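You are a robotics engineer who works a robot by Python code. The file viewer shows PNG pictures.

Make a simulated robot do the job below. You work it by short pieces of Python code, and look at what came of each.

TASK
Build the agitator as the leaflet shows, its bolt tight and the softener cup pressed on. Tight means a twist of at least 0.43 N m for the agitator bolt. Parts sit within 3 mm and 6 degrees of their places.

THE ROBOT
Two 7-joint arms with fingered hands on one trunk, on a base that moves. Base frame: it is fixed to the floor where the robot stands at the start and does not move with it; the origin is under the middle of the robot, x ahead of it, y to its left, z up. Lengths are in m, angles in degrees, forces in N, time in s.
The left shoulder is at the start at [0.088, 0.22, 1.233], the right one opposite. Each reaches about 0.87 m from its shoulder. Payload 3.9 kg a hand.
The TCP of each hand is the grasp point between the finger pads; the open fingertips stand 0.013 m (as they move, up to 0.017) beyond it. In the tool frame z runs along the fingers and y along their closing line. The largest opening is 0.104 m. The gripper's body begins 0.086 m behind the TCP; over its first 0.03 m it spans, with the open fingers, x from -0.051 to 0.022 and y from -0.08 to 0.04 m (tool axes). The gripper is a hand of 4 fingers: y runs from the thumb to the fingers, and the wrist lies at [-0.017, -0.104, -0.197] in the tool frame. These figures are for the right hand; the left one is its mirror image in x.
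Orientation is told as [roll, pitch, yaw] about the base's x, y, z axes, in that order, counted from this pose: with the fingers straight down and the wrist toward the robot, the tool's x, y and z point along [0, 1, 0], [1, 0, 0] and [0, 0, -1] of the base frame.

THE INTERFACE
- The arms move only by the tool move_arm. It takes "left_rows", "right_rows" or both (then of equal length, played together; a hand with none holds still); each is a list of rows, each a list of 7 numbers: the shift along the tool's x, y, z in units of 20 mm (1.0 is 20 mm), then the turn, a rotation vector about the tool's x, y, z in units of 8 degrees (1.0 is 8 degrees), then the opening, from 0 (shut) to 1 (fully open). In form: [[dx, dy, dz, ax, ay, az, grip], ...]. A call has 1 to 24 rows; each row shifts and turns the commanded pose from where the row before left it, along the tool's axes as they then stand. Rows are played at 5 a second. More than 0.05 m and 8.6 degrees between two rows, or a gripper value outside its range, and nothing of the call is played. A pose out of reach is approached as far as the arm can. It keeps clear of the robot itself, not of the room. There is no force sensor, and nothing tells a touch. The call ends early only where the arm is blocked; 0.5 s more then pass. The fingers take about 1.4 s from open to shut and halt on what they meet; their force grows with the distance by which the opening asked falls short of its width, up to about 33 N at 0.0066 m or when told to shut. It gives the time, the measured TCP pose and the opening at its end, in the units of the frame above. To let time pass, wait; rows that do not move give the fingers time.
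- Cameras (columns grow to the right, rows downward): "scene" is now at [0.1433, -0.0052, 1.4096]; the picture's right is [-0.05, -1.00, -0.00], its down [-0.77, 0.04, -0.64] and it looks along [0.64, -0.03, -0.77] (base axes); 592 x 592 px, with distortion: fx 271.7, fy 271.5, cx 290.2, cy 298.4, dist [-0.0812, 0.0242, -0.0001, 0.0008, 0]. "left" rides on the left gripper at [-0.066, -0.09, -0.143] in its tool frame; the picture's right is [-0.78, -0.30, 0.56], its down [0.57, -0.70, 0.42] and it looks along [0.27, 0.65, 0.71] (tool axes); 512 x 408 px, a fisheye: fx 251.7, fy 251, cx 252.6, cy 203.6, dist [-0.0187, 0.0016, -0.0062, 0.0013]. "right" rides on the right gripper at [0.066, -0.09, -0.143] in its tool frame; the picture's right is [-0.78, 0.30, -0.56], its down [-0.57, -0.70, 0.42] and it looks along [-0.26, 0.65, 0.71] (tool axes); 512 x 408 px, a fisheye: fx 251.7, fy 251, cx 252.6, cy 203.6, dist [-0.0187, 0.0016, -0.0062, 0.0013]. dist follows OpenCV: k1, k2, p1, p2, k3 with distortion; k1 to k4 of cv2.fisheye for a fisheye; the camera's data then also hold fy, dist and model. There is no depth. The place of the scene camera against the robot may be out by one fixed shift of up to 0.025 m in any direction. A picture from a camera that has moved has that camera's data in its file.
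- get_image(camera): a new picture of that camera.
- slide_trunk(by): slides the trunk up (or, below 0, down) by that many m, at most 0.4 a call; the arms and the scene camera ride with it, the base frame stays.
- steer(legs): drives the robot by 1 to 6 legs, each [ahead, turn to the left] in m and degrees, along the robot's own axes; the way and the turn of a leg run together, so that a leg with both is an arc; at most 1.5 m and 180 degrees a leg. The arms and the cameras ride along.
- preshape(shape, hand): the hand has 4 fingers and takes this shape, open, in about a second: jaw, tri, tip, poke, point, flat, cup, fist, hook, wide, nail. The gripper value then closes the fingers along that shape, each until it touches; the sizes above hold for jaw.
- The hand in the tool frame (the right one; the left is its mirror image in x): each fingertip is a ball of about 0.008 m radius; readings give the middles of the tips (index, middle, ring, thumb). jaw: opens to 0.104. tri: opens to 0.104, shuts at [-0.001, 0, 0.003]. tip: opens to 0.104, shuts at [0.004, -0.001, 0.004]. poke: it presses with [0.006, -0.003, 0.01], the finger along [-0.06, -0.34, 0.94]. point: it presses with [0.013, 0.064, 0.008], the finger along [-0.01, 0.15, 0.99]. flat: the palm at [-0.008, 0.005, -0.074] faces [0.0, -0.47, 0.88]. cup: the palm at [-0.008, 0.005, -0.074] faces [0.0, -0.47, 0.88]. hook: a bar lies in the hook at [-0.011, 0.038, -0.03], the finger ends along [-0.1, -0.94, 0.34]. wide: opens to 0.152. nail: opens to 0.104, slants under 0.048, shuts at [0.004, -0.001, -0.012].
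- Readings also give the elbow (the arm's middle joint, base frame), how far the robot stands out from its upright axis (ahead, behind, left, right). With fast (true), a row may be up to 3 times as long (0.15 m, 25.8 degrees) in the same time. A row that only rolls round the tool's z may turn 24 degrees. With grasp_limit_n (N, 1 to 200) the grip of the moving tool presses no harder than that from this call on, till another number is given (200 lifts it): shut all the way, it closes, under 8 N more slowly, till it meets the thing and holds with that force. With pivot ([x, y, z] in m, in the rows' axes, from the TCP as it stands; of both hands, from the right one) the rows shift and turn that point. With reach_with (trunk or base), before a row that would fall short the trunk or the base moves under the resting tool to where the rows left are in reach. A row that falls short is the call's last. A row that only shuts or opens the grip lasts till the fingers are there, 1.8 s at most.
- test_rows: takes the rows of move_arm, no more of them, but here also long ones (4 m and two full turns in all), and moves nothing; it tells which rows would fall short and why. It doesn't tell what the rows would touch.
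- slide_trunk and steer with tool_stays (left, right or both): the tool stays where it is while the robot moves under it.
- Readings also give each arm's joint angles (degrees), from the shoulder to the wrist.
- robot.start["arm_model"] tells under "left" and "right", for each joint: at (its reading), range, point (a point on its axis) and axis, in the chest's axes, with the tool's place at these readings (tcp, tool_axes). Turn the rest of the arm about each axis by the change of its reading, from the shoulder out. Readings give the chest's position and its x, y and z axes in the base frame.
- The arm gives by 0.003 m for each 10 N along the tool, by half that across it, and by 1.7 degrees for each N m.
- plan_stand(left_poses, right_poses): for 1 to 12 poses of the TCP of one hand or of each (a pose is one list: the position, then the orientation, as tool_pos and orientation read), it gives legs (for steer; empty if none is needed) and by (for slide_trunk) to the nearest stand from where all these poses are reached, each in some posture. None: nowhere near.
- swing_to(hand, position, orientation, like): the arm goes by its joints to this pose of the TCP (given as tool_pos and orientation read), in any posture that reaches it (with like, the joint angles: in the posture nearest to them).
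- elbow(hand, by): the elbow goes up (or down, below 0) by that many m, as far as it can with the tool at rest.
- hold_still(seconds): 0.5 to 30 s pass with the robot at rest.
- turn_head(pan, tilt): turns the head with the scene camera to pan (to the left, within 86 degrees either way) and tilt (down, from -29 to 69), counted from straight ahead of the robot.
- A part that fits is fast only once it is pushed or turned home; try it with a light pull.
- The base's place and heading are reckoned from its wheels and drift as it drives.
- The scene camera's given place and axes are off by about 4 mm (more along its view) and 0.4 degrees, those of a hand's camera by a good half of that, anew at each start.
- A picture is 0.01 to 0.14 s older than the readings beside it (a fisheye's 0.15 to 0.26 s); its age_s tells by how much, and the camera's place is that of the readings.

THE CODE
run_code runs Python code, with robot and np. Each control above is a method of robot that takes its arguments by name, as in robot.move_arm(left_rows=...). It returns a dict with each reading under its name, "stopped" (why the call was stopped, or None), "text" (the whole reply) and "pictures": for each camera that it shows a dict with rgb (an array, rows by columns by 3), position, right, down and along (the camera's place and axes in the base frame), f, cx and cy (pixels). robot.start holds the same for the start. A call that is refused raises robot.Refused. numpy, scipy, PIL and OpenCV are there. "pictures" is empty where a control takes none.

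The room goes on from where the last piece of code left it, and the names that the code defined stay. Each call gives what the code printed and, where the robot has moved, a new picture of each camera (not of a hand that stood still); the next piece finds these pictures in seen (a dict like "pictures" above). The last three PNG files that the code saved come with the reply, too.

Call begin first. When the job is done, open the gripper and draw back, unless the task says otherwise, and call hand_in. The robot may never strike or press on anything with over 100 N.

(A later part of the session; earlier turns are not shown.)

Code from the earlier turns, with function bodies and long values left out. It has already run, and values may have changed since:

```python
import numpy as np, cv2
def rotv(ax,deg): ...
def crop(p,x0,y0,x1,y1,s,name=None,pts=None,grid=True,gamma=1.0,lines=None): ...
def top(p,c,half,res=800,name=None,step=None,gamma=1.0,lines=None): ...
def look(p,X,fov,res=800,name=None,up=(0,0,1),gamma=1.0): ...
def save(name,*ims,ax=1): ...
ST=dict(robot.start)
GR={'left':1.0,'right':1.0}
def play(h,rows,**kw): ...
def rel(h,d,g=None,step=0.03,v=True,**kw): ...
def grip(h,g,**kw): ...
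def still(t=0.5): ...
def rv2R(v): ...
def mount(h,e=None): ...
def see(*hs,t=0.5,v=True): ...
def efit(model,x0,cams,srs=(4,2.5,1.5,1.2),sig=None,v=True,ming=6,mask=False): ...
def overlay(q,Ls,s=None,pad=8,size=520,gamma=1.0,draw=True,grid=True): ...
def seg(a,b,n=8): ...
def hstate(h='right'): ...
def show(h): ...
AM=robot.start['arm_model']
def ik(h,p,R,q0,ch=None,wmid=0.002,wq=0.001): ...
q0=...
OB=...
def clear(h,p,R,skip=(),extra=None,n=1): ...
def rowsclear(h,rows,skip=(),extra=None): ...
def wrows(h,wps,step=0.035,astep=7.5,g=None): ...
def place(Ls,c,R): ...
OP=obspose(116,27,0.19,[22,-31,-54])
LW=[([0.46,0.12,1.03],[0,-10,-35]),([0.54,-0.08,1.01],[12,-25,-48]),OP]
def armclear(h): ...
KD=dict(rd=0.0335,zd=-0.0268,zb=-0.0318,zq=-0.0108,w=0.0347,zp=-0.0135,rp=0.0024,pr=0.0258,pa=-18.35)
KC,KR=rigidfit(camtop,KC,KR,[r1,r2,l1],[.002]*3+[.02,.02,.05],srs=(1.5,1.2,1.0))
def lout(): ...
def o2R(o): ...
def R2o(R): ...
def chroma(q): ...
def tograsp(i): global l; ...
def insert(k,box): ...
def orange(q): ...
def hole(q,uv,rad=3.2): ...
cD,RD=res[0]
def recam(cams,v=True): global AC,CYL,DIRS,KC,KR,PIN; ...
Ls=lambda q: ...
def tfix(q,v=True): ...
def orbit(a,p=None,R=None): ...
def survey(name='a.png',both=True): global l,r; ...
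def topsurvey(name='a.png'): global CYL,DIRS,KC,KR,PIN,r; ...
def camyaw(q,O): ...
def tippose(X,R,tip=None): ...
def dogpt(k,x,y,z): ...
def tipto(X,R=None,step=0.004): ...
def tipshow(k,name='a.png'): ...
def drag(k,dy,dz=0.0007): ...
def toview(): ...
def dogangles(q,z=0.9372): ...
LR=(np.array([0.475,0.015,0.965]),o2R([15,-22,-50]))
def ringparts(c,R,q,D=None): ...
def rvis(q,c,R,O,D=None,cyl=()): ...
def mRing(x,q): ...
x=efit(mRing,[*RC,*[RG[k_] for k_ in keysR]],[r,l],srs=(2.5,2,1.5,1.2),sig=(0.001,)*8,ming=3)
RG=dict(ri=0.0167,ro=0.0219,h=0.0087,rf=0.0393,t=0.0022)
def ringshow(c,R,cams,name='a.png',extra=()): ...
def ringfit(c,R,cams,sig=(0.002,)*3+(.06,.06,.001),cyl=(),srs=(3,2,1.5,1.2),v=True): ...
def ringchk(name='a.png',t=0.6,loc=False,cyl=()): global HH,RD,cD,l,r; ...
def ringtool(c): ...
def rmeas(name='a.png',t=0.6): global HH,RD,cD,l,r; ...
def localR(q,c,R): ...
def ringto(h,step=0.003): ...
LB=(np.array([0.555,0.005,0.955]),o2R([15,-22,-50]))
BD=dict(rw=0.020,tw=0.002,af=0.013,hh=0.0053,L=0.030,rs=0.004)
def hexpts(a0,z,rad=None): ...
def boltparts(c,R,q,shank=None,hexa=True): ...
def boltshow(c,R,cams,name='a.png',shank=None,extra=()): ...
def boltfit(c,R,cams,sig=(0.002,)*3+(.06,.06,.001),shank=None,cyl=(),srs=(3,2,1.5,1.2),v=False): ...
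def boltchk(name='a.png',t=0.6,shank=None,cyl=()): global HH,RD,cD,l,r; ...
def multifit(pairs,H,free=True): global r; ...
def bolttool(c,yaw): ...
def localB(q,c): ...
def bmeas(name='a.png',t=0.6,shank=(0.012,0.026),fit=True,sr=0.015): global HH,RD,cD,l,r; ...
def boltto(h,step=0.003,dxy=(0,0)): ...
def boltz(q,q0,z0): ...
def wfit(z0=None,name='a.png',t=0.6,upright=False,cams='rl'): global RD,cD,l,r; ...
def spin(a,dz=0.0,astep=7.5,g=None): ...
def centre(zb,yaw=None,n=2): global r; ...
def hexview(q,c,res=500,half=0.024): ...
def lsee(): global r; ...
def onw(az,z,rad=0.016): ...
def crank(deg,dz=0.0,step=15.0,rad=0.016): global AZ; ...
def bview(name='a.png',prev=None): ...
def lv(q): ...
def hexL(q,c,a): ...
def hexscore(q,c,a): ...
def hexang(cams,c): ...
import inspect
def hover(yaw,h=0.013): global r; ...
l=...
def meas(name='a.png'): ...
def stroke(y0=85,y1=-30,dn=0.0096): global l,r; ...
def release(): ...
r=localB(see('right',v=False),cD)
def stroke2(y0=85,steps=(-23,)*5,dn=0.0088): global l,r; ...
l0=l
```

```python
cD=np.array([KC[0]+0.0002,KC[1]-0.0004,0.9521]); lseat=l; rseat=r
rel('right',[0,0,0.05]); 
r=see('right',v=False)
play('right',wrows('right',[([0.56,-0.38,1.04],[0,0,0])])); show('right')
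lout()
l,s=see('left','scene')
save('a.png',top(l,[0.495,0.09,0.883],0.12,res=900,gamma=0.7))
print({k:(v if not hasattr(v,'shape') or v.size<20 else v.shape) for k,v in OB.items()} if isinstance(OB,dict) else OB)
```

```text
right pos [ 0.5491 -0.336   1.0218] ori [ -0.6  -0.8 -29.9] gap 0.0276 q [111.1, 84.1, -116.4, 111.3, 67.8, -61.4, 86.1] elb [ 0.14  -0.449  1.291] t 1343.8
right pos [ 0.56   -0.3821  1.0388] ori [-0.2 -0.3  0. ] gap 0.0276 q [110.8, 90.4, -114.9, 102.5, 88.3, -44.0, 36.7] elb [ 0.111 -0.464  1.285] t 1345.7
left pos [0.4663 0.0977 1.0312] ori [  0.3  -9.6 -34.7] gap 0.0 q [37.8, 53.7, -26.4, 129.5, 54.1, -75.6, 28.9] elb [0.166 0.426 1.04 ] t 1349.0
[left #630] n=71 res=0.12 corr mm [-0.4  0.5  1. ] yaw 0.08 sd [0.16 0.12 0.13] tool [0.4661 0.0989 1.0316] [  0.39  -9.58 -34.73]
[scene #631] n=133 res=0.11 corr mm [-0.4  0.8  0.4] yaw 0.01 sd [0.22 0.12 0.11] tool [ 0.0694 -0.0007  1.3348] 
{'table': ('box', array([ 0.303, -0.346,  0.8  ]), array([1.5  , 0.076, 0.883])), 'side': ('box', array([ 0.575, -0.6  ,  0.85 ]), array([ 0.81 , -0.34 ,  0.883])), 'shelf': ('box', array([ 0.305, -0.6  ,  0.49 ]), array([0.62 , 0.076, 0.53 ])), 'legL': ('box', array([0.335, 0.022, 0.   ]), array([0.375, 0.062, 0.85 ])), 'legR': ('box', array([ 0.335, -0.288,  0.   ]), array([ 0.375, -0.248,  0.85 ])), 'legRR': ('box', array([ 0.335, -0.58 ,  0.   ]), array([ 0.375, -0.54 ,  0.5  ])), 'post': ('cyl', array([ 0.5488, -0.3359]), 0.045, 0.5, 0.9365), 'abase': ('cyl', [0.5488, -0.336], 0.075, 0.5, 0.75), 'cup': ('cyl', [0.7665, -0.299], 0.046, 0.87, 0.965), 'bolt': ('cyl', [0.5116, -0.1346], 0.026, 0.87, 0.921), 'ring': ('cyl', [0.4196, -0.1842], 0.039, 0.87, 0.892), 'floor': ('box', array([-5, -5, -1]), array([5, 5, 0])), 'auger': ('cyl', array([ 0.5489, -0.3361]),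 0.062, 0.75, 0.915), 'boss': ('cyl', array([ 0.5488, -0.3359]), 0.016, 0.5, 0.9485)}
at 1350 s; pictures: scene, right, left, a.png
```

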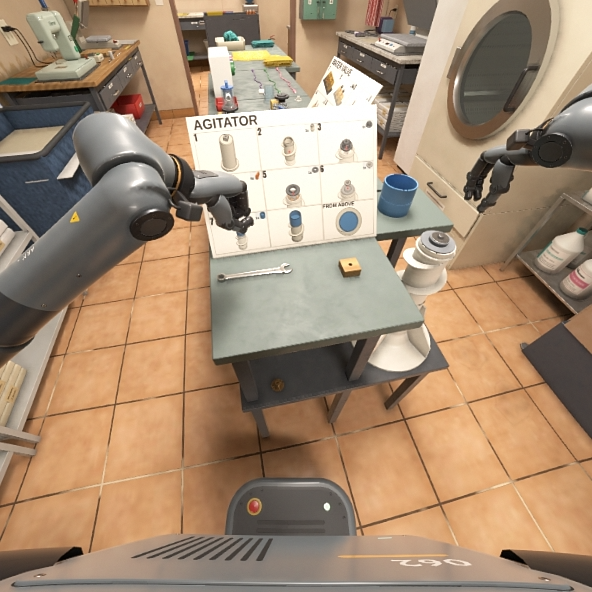

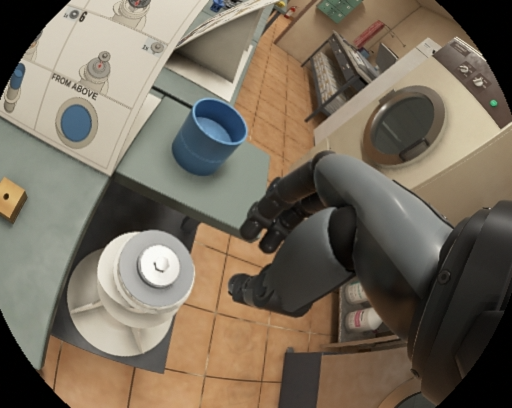

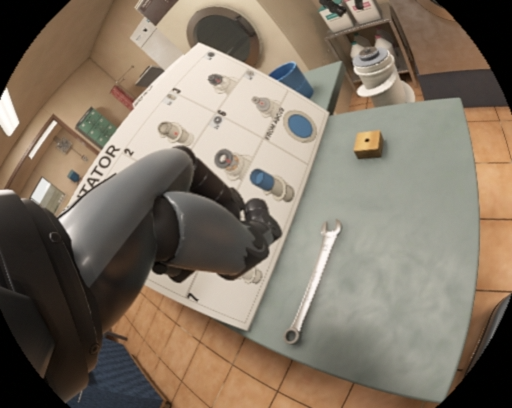

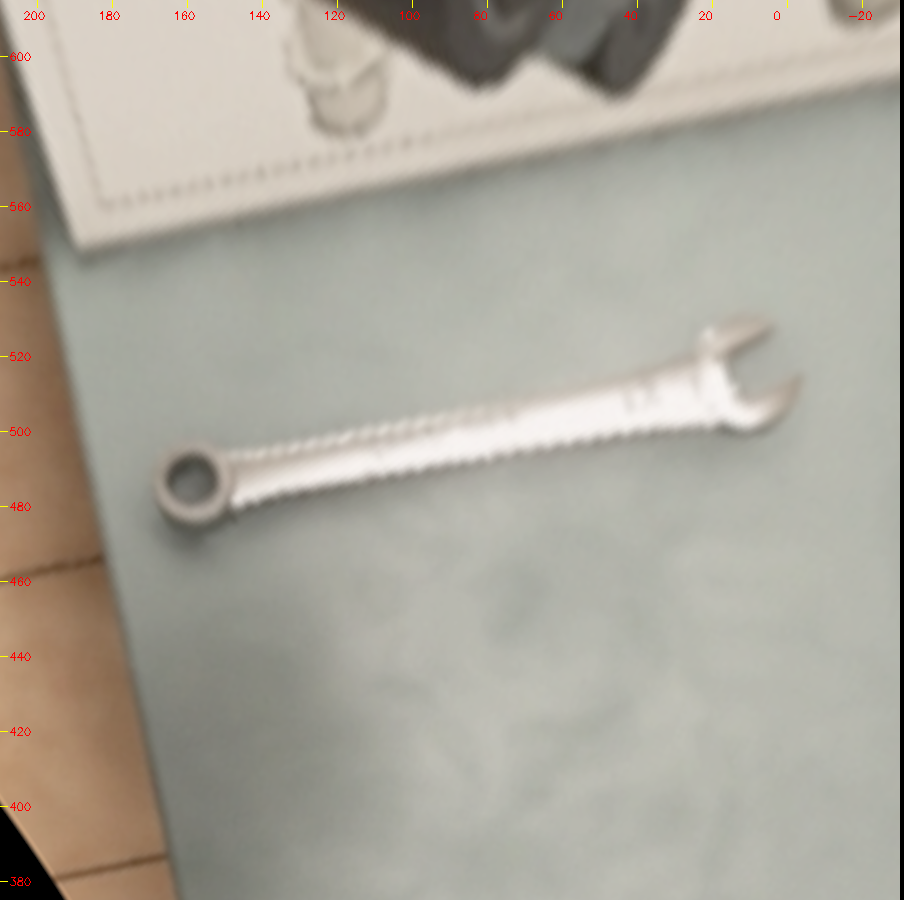

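```python
r=see('right',t=0,v=False); lw0=l
def camat(h,X,p_cam,up=None):
    pass
t_,Rc_=mount('left'); print(t_,Rc_.round(2))
print(LW,OP,LB,LR)
print(l['position'],l['along'])
for p,o in (([0.46,0.06,0.95],[0,-10,-35]),([0.47,0.05,0.93],[15,-22,-50]),([0.44,0.12,0.94],[0,-30,-10]),([0.47,0.12,0.93],[-10,-30,10])):
    R=o2R(o); print(p,o,'cam',(np.array(p)+R@t_).round(3),'along',(R@Rc_[:,2]).round(2),clear('left',np.array(p),R))
save('a.png',crop(r,(40,0,180,110)) if False else look(r,[0.70,-0.17,0.99],40,res=700,gamma=0.9),look(lw0,[0.486,0.159,0.886],12,res=700,gamma=0.9))
```

```text
[-0.0675 -0.0923 -0.143 ] [[-0.78  0.58  0.26]
 [-0.3  -0.7   0.65]
 [ 0.55  0.42  0.72]]
[([0.46, 0.12, 1.03], [0, -10, -35]), ([0.54, -0.08, 1.01], [12, -25, -48]), (array([ 0.6475, -0.2242,  0.9768]), array([[ 0.6367,  0.5038,  0.5838],
       [ 0.7011, -0.6935, -0.1661],
       [ 0.3211,  0.515 , -0.7948]]))] (array([ 0.6475, -0.2242,  0.9768]), array([[ 0.6367,  0.5038,  0.5838],
       [ 0.7011, -0.6935, -0.1661],
       [ 0.3211,  0.515 , -0.7948]])) (array([0.555, 0.005, 0.955]), array([[ 0.6776,  0.596 ,  0.4309],
       [ 0.6952, -0.7103, -0.1108],
       [ 0.24  ,  0.3746, -0.8956]])) (array([0.475, 0.015, 0.965]), array([[ 0.6776,  0.596 ,  0.4309],
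       [ 0.6952, -0.7103, -0.1108],
       [ 0.24  ,  0.3746, -0.8956]]))
[0.3328 0.108  1.1568] [ 0.774  -0.214  -0.5959]
[0.46, 0.06, 0.95] [0, -10, -35] cam [0.326 0.071 1.075] along [ 0.77 -0.22 -0.59] ('table', 0.079)
[0.47, 0.05, 0.93] [15, -22, -50] cam [0.308 0.084 1.007] along [ 0.87 -0.36 -0.34] ('table', 0.055)
[0.44, 0.12, 0.94] [0, -30, -10] cam [0.279 0.08  1.018] along [ 0.95  0.1  -0.3 ] ('table', 0.064)
[0.47, 0.12, 0.93] [-10, -30, 10] cam [0.323 0.052 1.016] along [ 0.9   0.29 -0.33] ('table', 0.054)
at 1350 s; pictures: a.png
```

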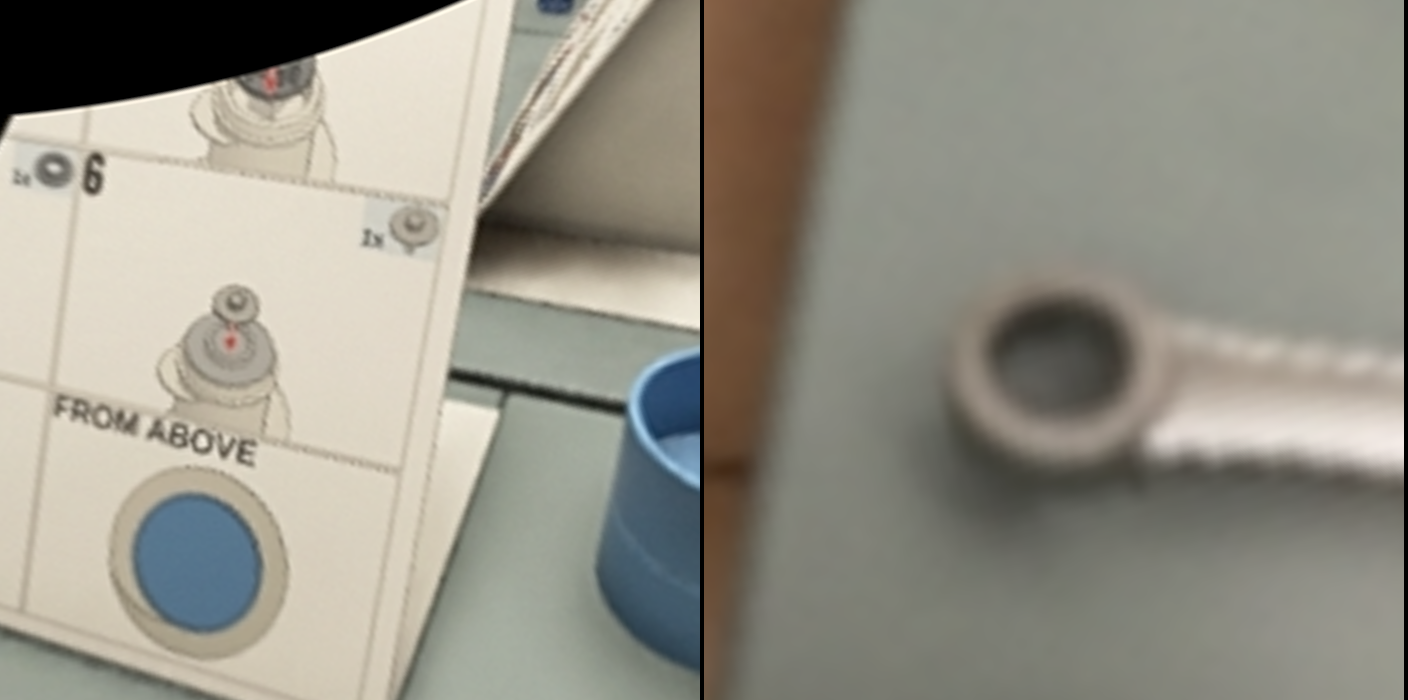

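```python
WV=[]
for p,o in (([0.50,0.09,0.945],[0,-10,-35]),([0.49,0.14,0.945],[0,-42,-10]),([0.49,0.07,0.945],[10,-42,-30])):
    R=o2R(o); rows=wrows('left',[(p,R)]); print(p,o,'cam',(np.array(p)+R@t_).round(3),rowsclear('left',rows))
    tt=robot.test_rows(left_rows=rows); print(tt['text'][:200])
    play('left',rows); q=see('left',t=0.7); WV.append(q); print(armclear('left'))
save('a.png',*[look(q,[0.486,0.159,0.886],18,res=520,gamma=0.9) for q in WV])
save('b.png',*[look(q,[0.513,0.012,0.884],18,res=520,gamma=0.9) for q in WV])
save('c.png',np.vstack([np.array(look(q,[0.50,0.085,0.884],66,res=1500,gamma=0.9))[550:950] for q in WV]))
```

```text
[0.5, 0.09, 0.945] [0, -10, -35] cam [0.366 0.101 1.07 ] {'leaflet': 0.063}
every row is in reach
left fingertips at the last pose, as now bent (base frame): [[0.484, 0.093, 0.998], [0.493, 0.11, 0.998], [0.501, 0.128, 1.002], [0.499, 0.067, 0.965]]
[left #633] n=93 res=0.09 corr mm [-0.4 -0.2  0.7] yaw 0.04 sd [0.09 0.08 0.09] tool [0.5026 0.0915 0.9448] [ -0.03  -9.83 -34.63]
('table', 0.177)
[0.49, 0.14, 0.945] [0, -42, -10] cam [0.316 0.102 0.99 ] {'leaflet': 0.062, 'table': 0.055}
every row is in reach
left fingertips at the last pose, as now bent (base frame): [[0.446, 0.139, 0.983], [0.448, 0.158, 0.982], [0.445, 0.177, 0.983], [0.484, 0.118, 0.969]]
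[left #634] n=104 res=0.08 corr mm [-1.   0.2  0.5] yaw 0.02 sd [0.13 0.08 0.1 ] tool [0.4898 0.1388 0.946 ] [ -0.33 -42.23 -10.25]
('table', 0.097)
[0.49, 0.07, 0.945] [10, -42, -30] cam [0.31  0.068 0.979] {'table': 0.055}
every row is in reach
left fingertips at the last pose, as now bent (base frame): [[0.444, 0.075, 0.982], [0.45, 0.093, 0.983], [0.452, 0.112, 0.987], [0.478, 0.048, 0.966]]
[left #635] n=64 res=0.13 corr mm [-0.  -0.8  0.8] yaw 0.04 sd [0.22 0.12 0.14] tool [0.4879 0.0697 0.9455] [  9.82 -41.95 -29.58]
('table', 0.085)
at 1355 s; pictures: scene, left, a.png, b.png, c.png
```

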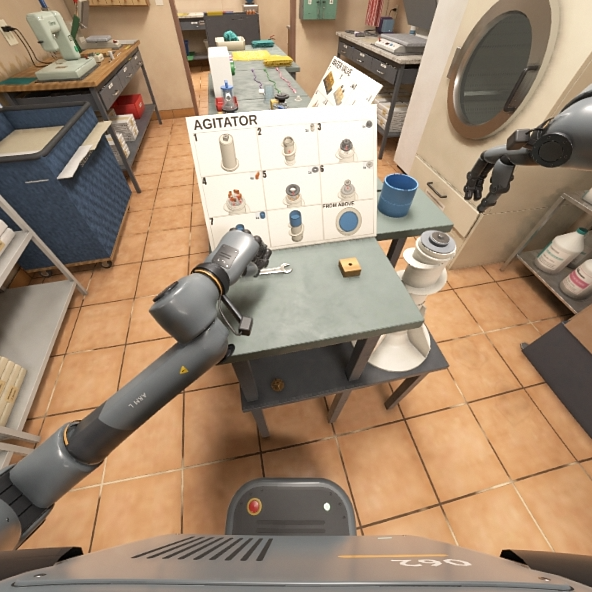

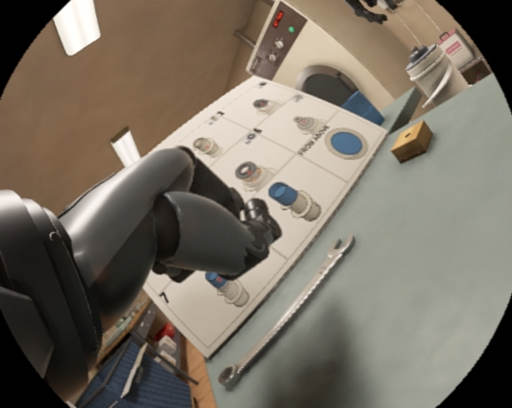

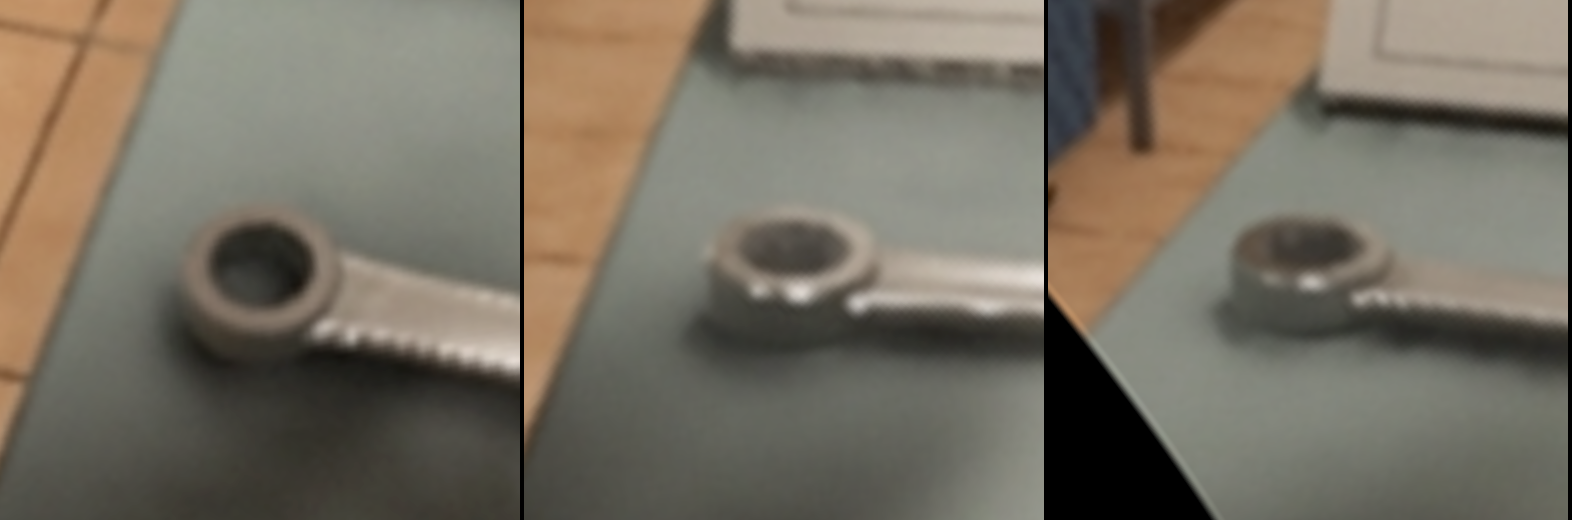

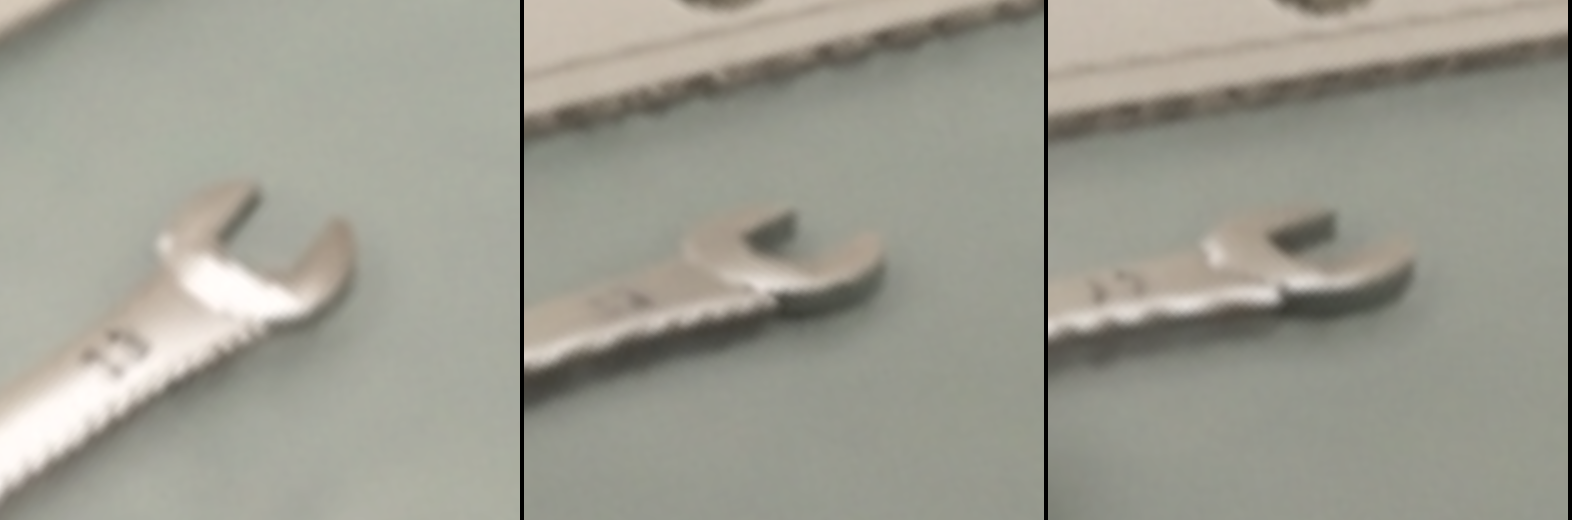

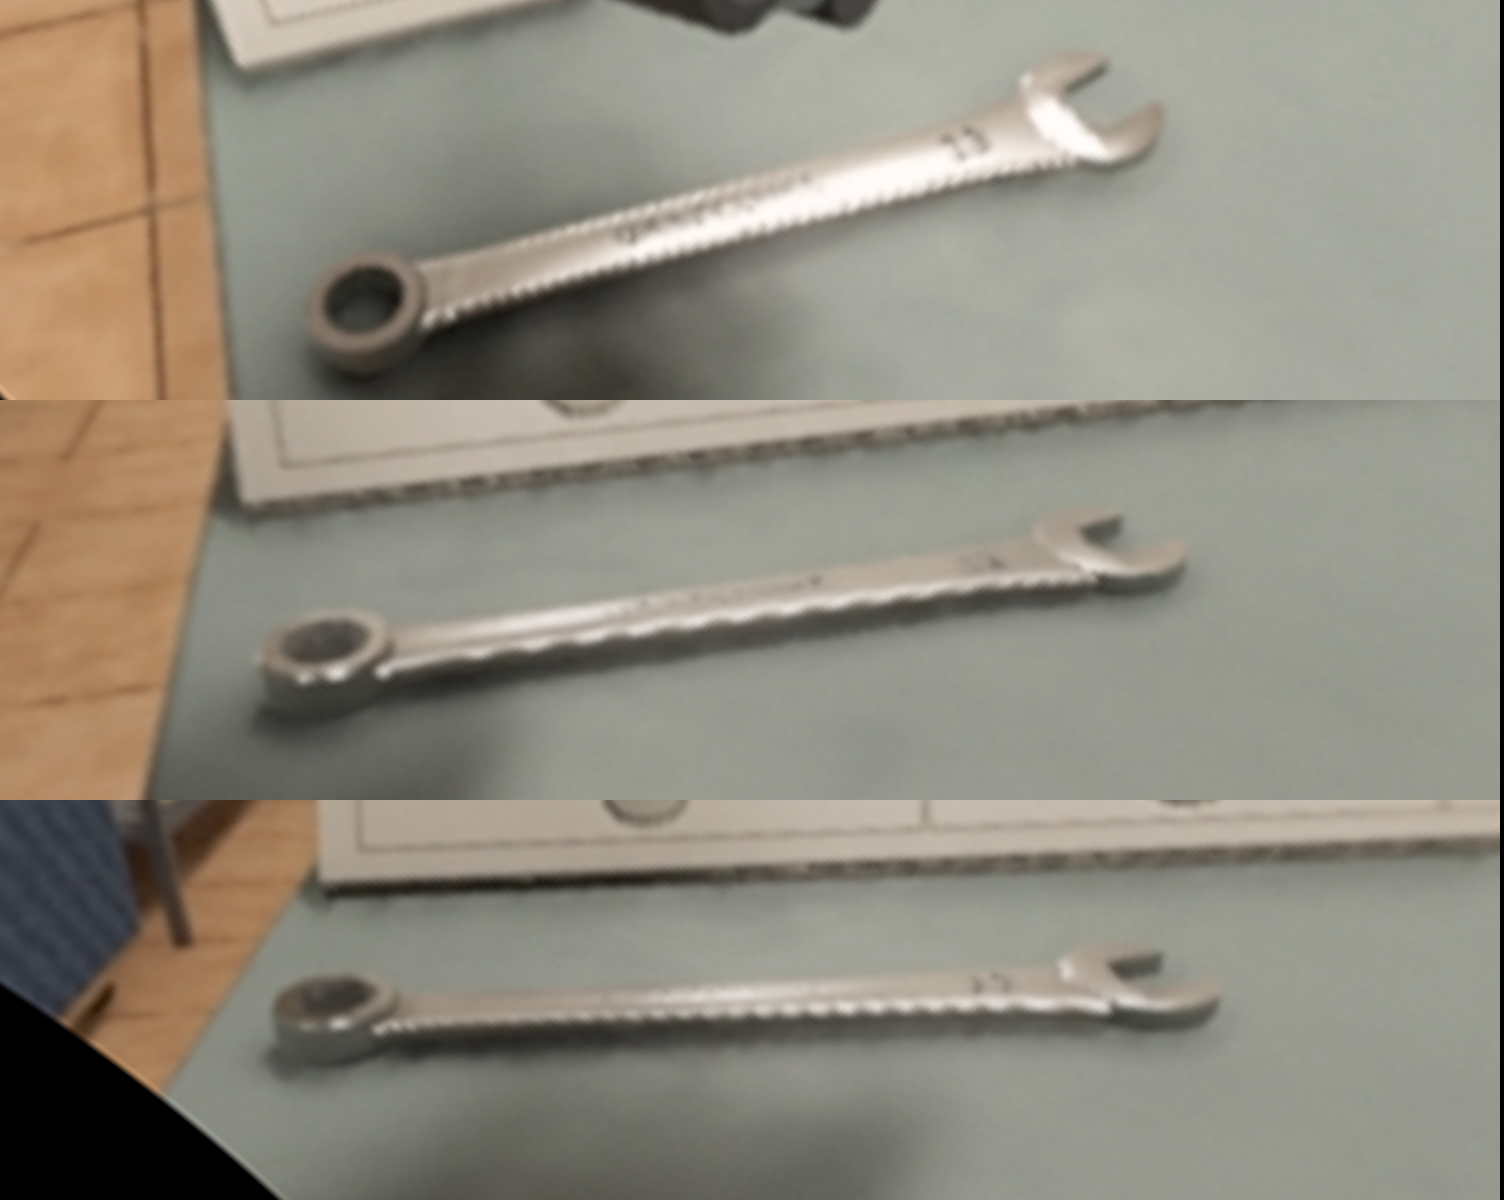

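```python
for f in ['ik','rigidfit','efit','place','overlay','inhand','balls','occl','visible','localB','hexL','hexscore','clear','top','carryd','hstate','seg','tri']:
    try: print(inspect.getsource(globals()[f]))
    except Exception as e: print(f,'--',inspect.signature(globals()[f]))
save('a.png',*[top(q,[0.512,0.012,0.8855],0.024,res=780,gamma=1.0) for q in (lw0,WV[0])])
save('b.png',*[top(q,[0.512,0.012,0.8855],0.024,res=780,gamma=1.0) for q in (WV[1],WV[2])])
```

```text
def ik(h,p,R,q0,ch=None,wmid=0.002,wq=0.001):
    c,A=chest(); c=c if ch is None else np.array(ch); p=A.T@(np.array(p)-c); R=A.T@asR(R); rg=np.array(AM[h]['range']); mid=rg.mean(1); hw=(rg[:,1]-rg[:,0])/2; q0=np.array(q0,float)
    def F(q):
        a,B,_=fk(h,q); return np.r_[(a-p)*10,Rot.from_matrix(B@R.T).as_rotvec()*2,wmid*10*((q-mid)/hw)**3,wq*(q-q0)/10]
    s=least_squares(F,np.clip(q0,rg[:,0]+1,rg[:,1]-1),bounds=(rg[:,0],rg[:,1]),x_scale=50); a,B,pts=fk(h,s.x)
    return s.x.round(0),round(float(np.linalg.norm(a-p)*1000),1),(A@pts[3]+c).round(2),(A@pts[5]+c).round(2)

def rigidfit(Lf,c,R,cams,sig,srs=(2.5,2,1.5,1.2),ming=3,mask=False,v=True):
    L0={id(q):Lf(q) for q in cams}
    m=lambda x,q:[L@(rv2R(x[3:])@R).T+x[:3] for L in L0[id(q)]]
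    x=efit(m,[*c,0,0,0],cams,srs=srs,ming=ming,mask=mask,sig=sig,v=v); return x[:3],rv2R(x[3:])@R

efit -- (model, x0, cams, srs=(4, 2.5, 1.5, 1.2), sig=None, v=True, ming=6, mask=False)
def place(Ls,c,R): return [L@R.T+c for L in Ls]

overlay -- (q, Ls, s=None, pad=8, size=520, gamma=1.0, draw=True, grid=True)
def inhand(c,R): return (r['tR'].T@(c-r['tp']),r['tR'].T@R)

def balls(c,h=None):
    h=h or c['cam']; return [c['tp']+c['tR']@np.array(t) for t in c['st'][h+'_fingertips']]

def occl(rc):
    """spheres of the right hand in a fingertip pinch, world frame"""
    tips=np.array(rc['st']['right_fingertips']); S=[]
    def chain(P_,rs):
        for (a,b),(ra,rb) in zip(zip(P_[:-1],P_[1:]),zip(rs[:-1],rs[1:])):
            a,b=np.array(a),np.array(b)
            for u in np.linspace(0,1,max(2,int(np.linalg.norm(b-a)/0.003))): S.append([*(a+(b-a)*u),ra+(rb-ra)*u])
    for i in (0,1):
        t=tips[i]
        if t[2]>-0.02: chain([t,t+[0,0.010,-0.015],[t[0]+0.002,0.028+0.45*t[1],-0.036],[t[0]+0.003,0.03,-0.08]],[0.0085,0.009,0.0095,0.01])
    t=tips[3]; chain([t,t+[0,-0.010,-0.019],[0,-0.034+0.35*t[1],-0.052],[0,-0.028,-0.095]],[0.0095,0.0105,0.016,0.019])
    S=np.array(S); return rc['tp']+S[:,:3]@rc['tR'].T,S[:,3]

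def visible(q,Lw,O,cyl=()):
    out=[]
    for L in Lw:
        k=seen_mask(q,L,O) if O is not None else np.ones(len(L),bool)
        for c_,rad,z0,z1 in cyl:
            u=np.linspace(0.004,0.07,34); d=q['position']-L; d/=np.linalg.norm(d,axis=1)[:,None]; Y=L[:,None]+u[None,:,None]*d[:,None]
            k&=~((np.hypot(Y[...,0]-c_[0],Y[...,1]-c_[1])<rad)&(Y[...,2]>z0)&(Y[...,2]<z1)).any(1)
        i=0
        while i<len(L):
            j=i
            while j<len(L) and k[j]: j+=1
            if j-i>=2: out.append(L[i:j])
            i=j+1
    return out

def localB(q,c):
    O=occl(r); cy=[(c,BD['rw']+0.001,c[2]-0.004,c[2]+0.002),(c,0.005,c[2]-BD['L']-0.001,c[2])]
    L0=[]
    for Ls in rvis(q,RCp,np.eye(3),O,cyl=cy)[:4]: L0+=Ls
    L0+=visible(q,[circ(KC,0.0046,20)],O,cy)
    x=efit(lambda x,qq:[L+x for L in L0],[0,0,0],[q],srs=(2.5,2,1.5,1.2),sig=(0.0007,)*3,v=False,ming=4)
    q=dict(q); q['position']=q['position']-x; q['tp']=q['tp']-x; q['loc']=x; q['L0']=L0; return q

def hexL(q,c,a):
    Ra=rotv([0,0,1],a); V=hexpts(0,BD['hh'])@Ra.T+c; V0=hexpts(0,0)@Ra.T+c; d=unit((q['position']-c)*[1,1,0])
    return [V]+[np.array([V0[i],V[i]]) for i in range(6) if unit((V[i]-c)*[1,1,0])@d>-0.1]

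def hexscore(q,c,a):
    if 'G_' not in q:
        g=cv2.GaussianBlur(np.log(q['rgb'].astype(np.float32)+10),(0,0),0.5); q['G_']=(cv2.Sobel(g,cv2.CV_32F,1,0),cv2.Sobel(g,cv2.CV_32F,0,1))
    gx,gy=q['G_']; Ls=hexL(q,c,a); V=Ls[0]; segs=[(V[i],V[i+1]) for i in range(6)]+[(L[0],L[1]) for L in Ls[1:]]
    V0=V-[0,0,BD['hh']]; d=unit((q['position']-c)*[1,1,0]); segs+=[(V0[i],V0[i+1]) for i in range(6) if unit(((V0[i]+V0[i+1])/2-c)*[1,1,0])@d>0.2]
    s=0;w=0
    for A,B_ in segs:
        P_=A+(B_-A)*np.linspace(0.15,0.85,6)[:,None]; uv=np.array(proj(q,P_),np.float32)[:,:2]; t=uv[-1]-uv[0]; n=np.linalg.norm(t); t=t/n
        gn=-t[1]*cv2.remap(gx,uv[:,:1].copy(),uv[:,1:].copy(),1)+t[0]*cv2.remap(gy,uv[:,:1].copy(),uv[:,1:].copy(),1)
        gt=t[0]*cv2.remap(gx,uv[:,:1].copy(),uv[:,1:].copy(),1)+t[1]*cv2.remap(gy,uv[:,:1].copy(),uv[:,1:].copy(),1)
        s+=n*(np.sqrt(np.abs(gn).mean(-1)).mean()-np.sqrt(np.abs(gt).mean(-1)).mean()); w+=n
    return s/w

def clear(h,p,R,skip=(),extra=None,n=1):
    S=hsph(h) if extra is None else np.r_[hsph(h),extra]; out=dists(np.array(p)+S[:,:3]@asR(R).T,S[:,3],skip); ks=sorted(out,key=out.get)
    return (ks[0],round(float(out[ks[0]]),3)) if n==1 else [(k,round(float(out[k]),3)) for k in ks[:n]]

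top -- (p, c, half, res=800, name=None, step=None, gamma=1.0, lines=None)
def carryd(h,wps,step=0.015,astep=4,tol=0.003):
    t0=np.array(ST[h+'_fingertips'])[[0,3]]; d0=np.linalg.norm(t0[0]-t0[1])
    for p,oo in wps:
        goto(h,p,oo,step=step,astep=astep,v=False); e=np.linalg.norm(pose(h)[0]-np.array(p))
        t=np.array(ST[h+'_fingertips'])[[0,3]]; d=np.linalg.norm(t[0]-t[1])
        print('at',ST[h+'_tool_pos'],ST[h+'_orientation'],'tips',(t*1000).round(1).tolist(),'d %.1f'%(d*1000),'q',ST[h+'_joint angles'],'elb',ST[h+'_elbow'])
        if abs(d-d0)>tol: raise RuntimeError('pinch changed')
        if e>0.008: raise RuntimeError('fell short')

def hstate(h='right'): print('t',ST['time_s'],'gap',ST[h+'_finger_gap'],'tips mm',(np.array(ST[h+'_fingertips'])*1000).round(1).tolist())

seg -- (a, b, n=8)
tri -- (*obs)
at 1355 s; pictures: a.png, b.png
```

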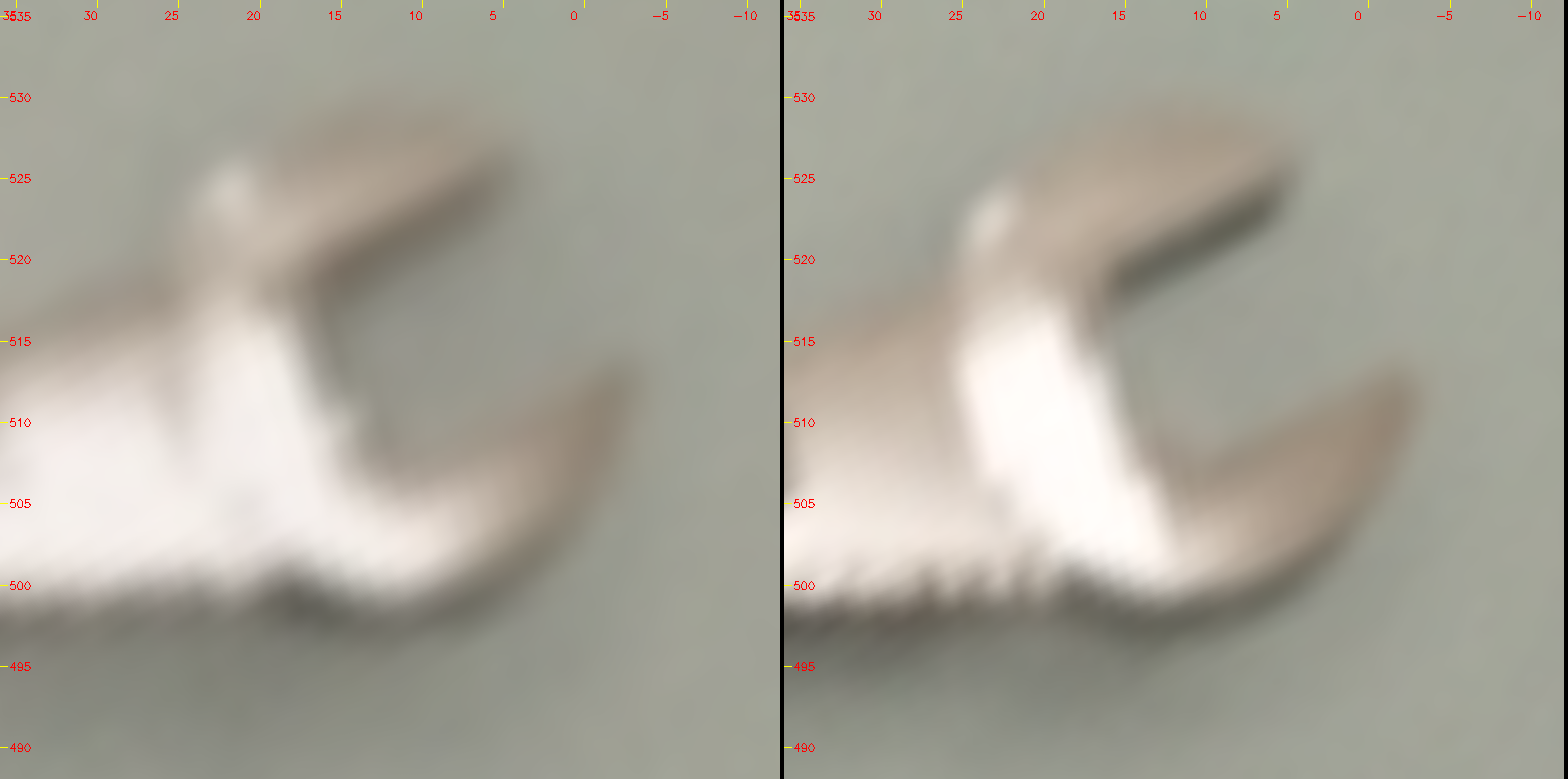

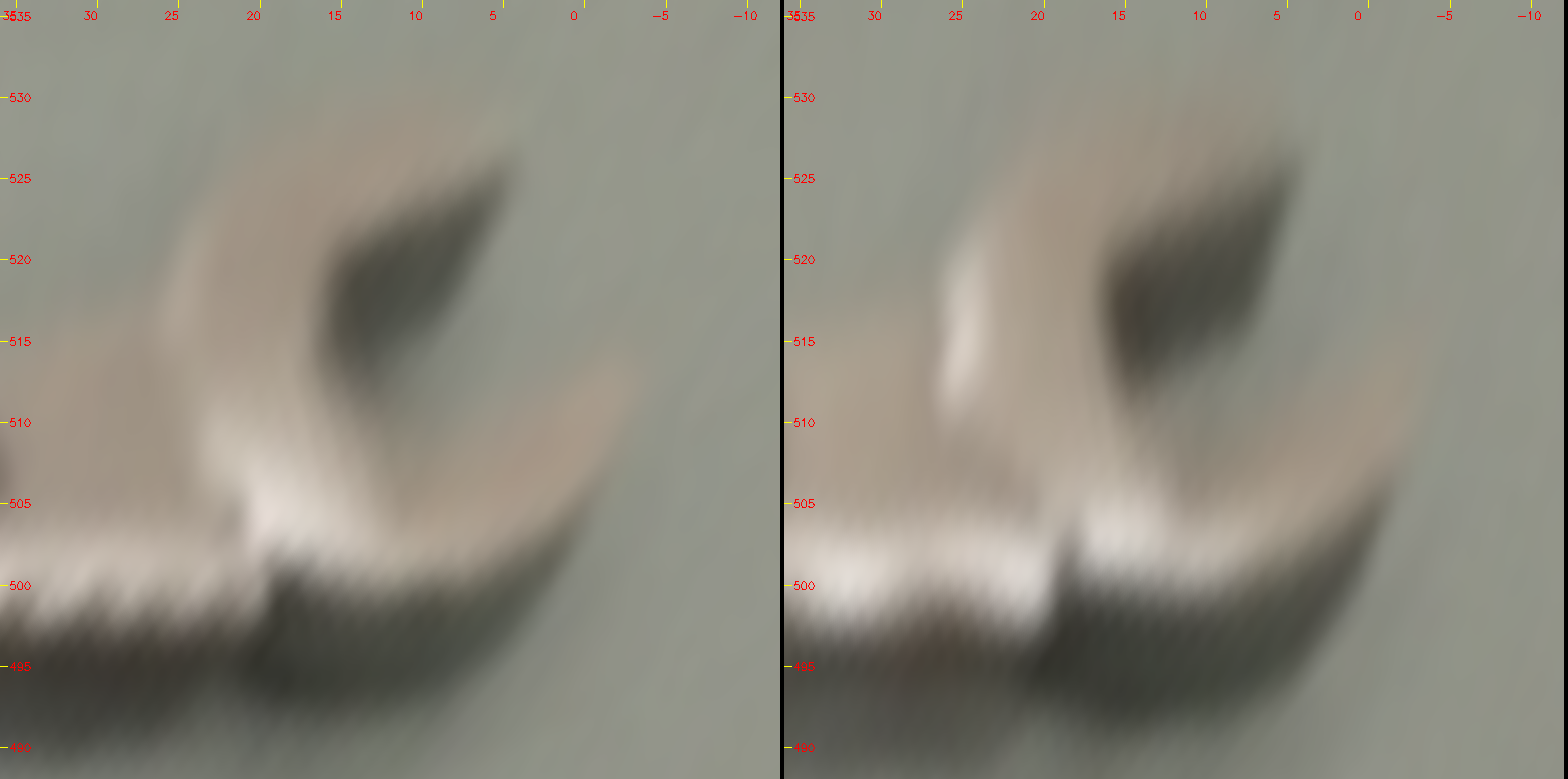

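```python
WD=dict(L=0.1505,rh=0.0145,w=0.0069,b=0.0048,ja=15.0,ro=0.0105,ri=0.0072,th=0.0055,tr=0.008,sw=0.0068,ts=0.004)
def wparts(c,R,q,D=None,ring=True,shank=True,bottom=True):
    """wrench frame: origin head centre on the mid plane, x along the shank toward the open end"""
    D=WD if D is None else D; J=rotv([0,0,1],D['ja']); z=D['th']/2; a0=np.degrees(np.arcsin(D['w']/D['rh'])); xt=np.sqrt(D['rh']**2-D['w']**2)
    def ar(r_,a,b,z,n,c0=(0,0)): t=np.radians(np.linspace(a,b,n)); return np.c_[c0[0]+r_*np.cos(t),c0[1]+r_*np.sin(t),np.full(n,z)]
    Ls=[]
    for s in (1,-1):
        Ls.append(seg(np.array([-D['b']+0.003,s*D['w'],z]),np.array([xt-0.0015,s*D['w'],z]),10)@J.T)
        Ls.append(ar(D['rh'],s*(a0+4),s*112-(0 if s>0 else 25),z,16)@J.T)
    Ls.append(seg(np.array([-D['b'],-0.003,z]),np.array([-D['b'],0.003,z]),4)@J.T)
    d=R.T@(q['position']-c); az=np.degrees(np.arctan2(d[1],d[0]))
    if bottom:
        A=np.arange(-135,115,7.0); k=(np.abs(A)>a0+5)&(np.cos(np.radians(A+D['ja']-az))>0.35)
        for s in (1,-1):
            kk=k&(A*s>0)
            if kk.sum()>2: Ls.append(ar(D['rh'],A[kk].min(),A[kk].max(),-z,int(kk.sum()))@J.T)
    if ring:
        Ls.append(ar(D['ri'],0,360,D['tr']/2,28,(-D['L'],0))); Ls.append(ar(D['ro'],45,315,D['tr']/2,28,(-D['L'],0)))
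    if shank:
        for s in (1,-1): Ls.append(seg(np.array([-0.125,s*D['sw'],0.001]),np.array([-0.05,s*D['sw'],0.001]),16))
    return Ls
c0=np.array([0.5145,0.0112,0.8828]); ks=['L','rh','w','b','ja','ro','ri','tr','sw']
Rw0=rotv([0,0,1],-79.0)@rotv([0,1,0],0.5)
cams=[lw0]+WV
def wm(x,q):
    D=dict(WD); D.update(zip(ks,x[6:])); R=rv2R(x[3:6])@Rw0
    return place(wparts(c0,Rw0,q,D),x[:3],R)
x=efit(wm,[*c0,0,0,0]+[WD[k] for k in ks],cams,srs=(2.5,2,1.5,1.2),sig=[.002]*3+[.02]*3+[.003,.001,.0005,.002,2,.001,.001,.001,.001],ming=3)
cW=x[:3]; RW=rv2R(x[3:6])@Rw0; WD.update(zip(ks,x[6:])); print(cW,RW.round(3),{k:round(float(v),4) for k,v in WD.items()}, 'azimuth',np.degrees(np.arctan2(RW[1,0],RW[0,0])))
save('a.png',*[overlay(q,place(wparts(cW,RW,q,ring=False,shank=False),cW,RW),size=520) for q in WV])
save('b.png',*[overlay(q,place(wparts(cW,RW,q),cW,RW),size=780) for q in WV[:2]])
q0=ST['left_joint angles']
for yaw in (10,0,-20,-40,-60):
    R=o2R([0,0,yaw]); p=np.array([KC[0],KC[1],0.965])+0.075*R[:,0]; print(yaw,p.round(3),ik('left',p,R,q0),clear('left',p,R,skip=('bolt','ring'),n=3))
print(ik('left',[0.5,0.085,0.89],o2R([0,0,11]),q0)); print(AM['left']['range'])
```

```text
Traceback (most recent call last):
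  File "code222", line 28, in <module>
    x=efit(wm,[*c0,0,0,0]+[WD[k] for k in ks],cams,srs=(2.5,2,1.5,1.2),sig=[.002]*3+[.02]*3+[.003,.001,.0005,.002,2,.001,.001,.001,.001],ming=3)
ValueError: operands could not be broadcast together with shapes (573,2) (575,2)
at 1355 s; pictures: none, as the robot has not moved
```

```python
src=inspect.getsource(wparts).replace("k=(np.abs(A)>a0+5)&(np.cos(np.radians(A+D['ja']-az))>0.35)","k=(np.abs(A)>34)&(np.cos(np.radians(A+15-az))>0.35)")
exec(src); WSRC=src
x=efit(wm,[*c0,0,0,0]+[WD[k] for k in ks],cams,srs=(2.5,2,1.5,1.2),sig=[.002]*3+[.02]*3+[.003,.001,.0005,.002,2,.001,.001,.001,.001],ming=3)
cW=x[:3]; RW=rv2R(x[3:6])@Rw0; WD.update(zip(ks,x[6:])); print(cW,RW.round(3),{k:round(float(v),4) for k,v in WD.items()}, 'azimuth',np.degrees(np.arctan2(RW[1,0],RW[0,0])))
save('a.png',*[overlay(q,place(wparts(cW,RW,q,ring=False,shank=False),cW,RW),size=520) for q in WV])
save('b.png',*[overlay(q,place(wparts(cW,RW,q),cW,RW),size=780) for q in WV[:2]])
q0=ST['left_joint angles']
for yaw in (10,0,-20,-40,-60):
    R=o2R([0,0,yaw]); p=np.array([KC[0],KC[1],0.965])+0.075*R[:,0]; print(yaw,p.round(3),ik('left',p,R,q0),clear('left',p,R,skip=('bolt','ring'),n=3))
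print(ik('left',[0.5,0.085,0.89],o2R([0,0,11]),q0)); print(AM['left']['range'])
```

```text
fit [ 0.5129  0.0118  0.8829  0.0105 -0.0108  0.0087  0.1485  0.0131  0.008   0.0043 15.705   0.0104  0.007   0.0082  0.0063] sd*1000 [   0.18    0.24    0.13    2.03    8.04    1.57    0.26    0.15    0.15    0.35 1406.85    0.12    0.07    0.28    0.09] n 459 / 575 med 0.23
[0.5129 0.0118 0.8829] [[ 0.199  0.98  -0.009]
 [-0.98   0.199 -0.019]
 [-0.017  0.013  1.   ]] {'L': 0.1485, 'rh': 0.0131, 'w': 0.008, 'b': 0.0043, 'ja': 15.705, 'ro': 0.0104, 'ri': 0.007, 'th': 0.0055, 'tr': 0.0082, 'sw': 0.0063, 'ts': 0.004} azimuth -78.49097445280967
10 [ 0.536 -0.262  0.965] (array([103., -18., -87.,  29.,  69., -74.,  84.]), 0.2, array([0.22, 0.02, 1.17]), array([ 0.43, -0.26,  1.16])) [('post', 0.039), ('boss', 0.044), ('auger', 0.059)]
0 [ 0.549 -0.261  0.965] (array([ 99., -14., -81.,  35.,  62., -70.,  75.]), 0.1, array([0.24, 0.04, 1.16]), array([ 0.44, -0.24,  1.16])) [('post', 0.039), ('boss', 0.044), ('auger', 0.059)]
-20 [ 0.574 -0.266  0.965] (array([100., -14., -83.,  27.,  74., -56.,  48.]), 0.3, array([0.23, 0.04, 1.17]), array([ 0.48, -0.21,  1.16])) [('post', 0.039), ('boss', 0.044), ('auger', 0.059)]
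-40 [ 0.597 -0.279  0.965] (array([100., -14., -83.,  21.,  90., -46.,  19.]), 12.8, array([0.23, 0.04, 1.17]), array([ 0.51, -0.18,  1.16])) [('post', 0.039), ('boss', 0.044), ('auger', 0.059)]
-60 [ 0.614 -0.299  0.965] (array([ 97., -13., -71.,  21.,  91., -43.,  -8.]), 33.5, array([0.24, 0.04, 1.16]), array([ 0.52, -0.17,  1.15])) [('post', 0.039), ('boss', 0.044), ('auger', 0.059)]
(array([ 49.,  45., -59., 113.,  28., -89.,  81.]), 0.0, array([0.21, 0.38, 1.04]), array([0.39, 0.08, 1.09]))
[[-66.0, 170.0], [-23.0, 147.0], [-147.0, 147.0], [2.0, 144.0], [-164.0, 164.0], [-115.0, 115.0], [-172.0, 172.0]]
at 1355 s; pictures: a.png, b.png
```

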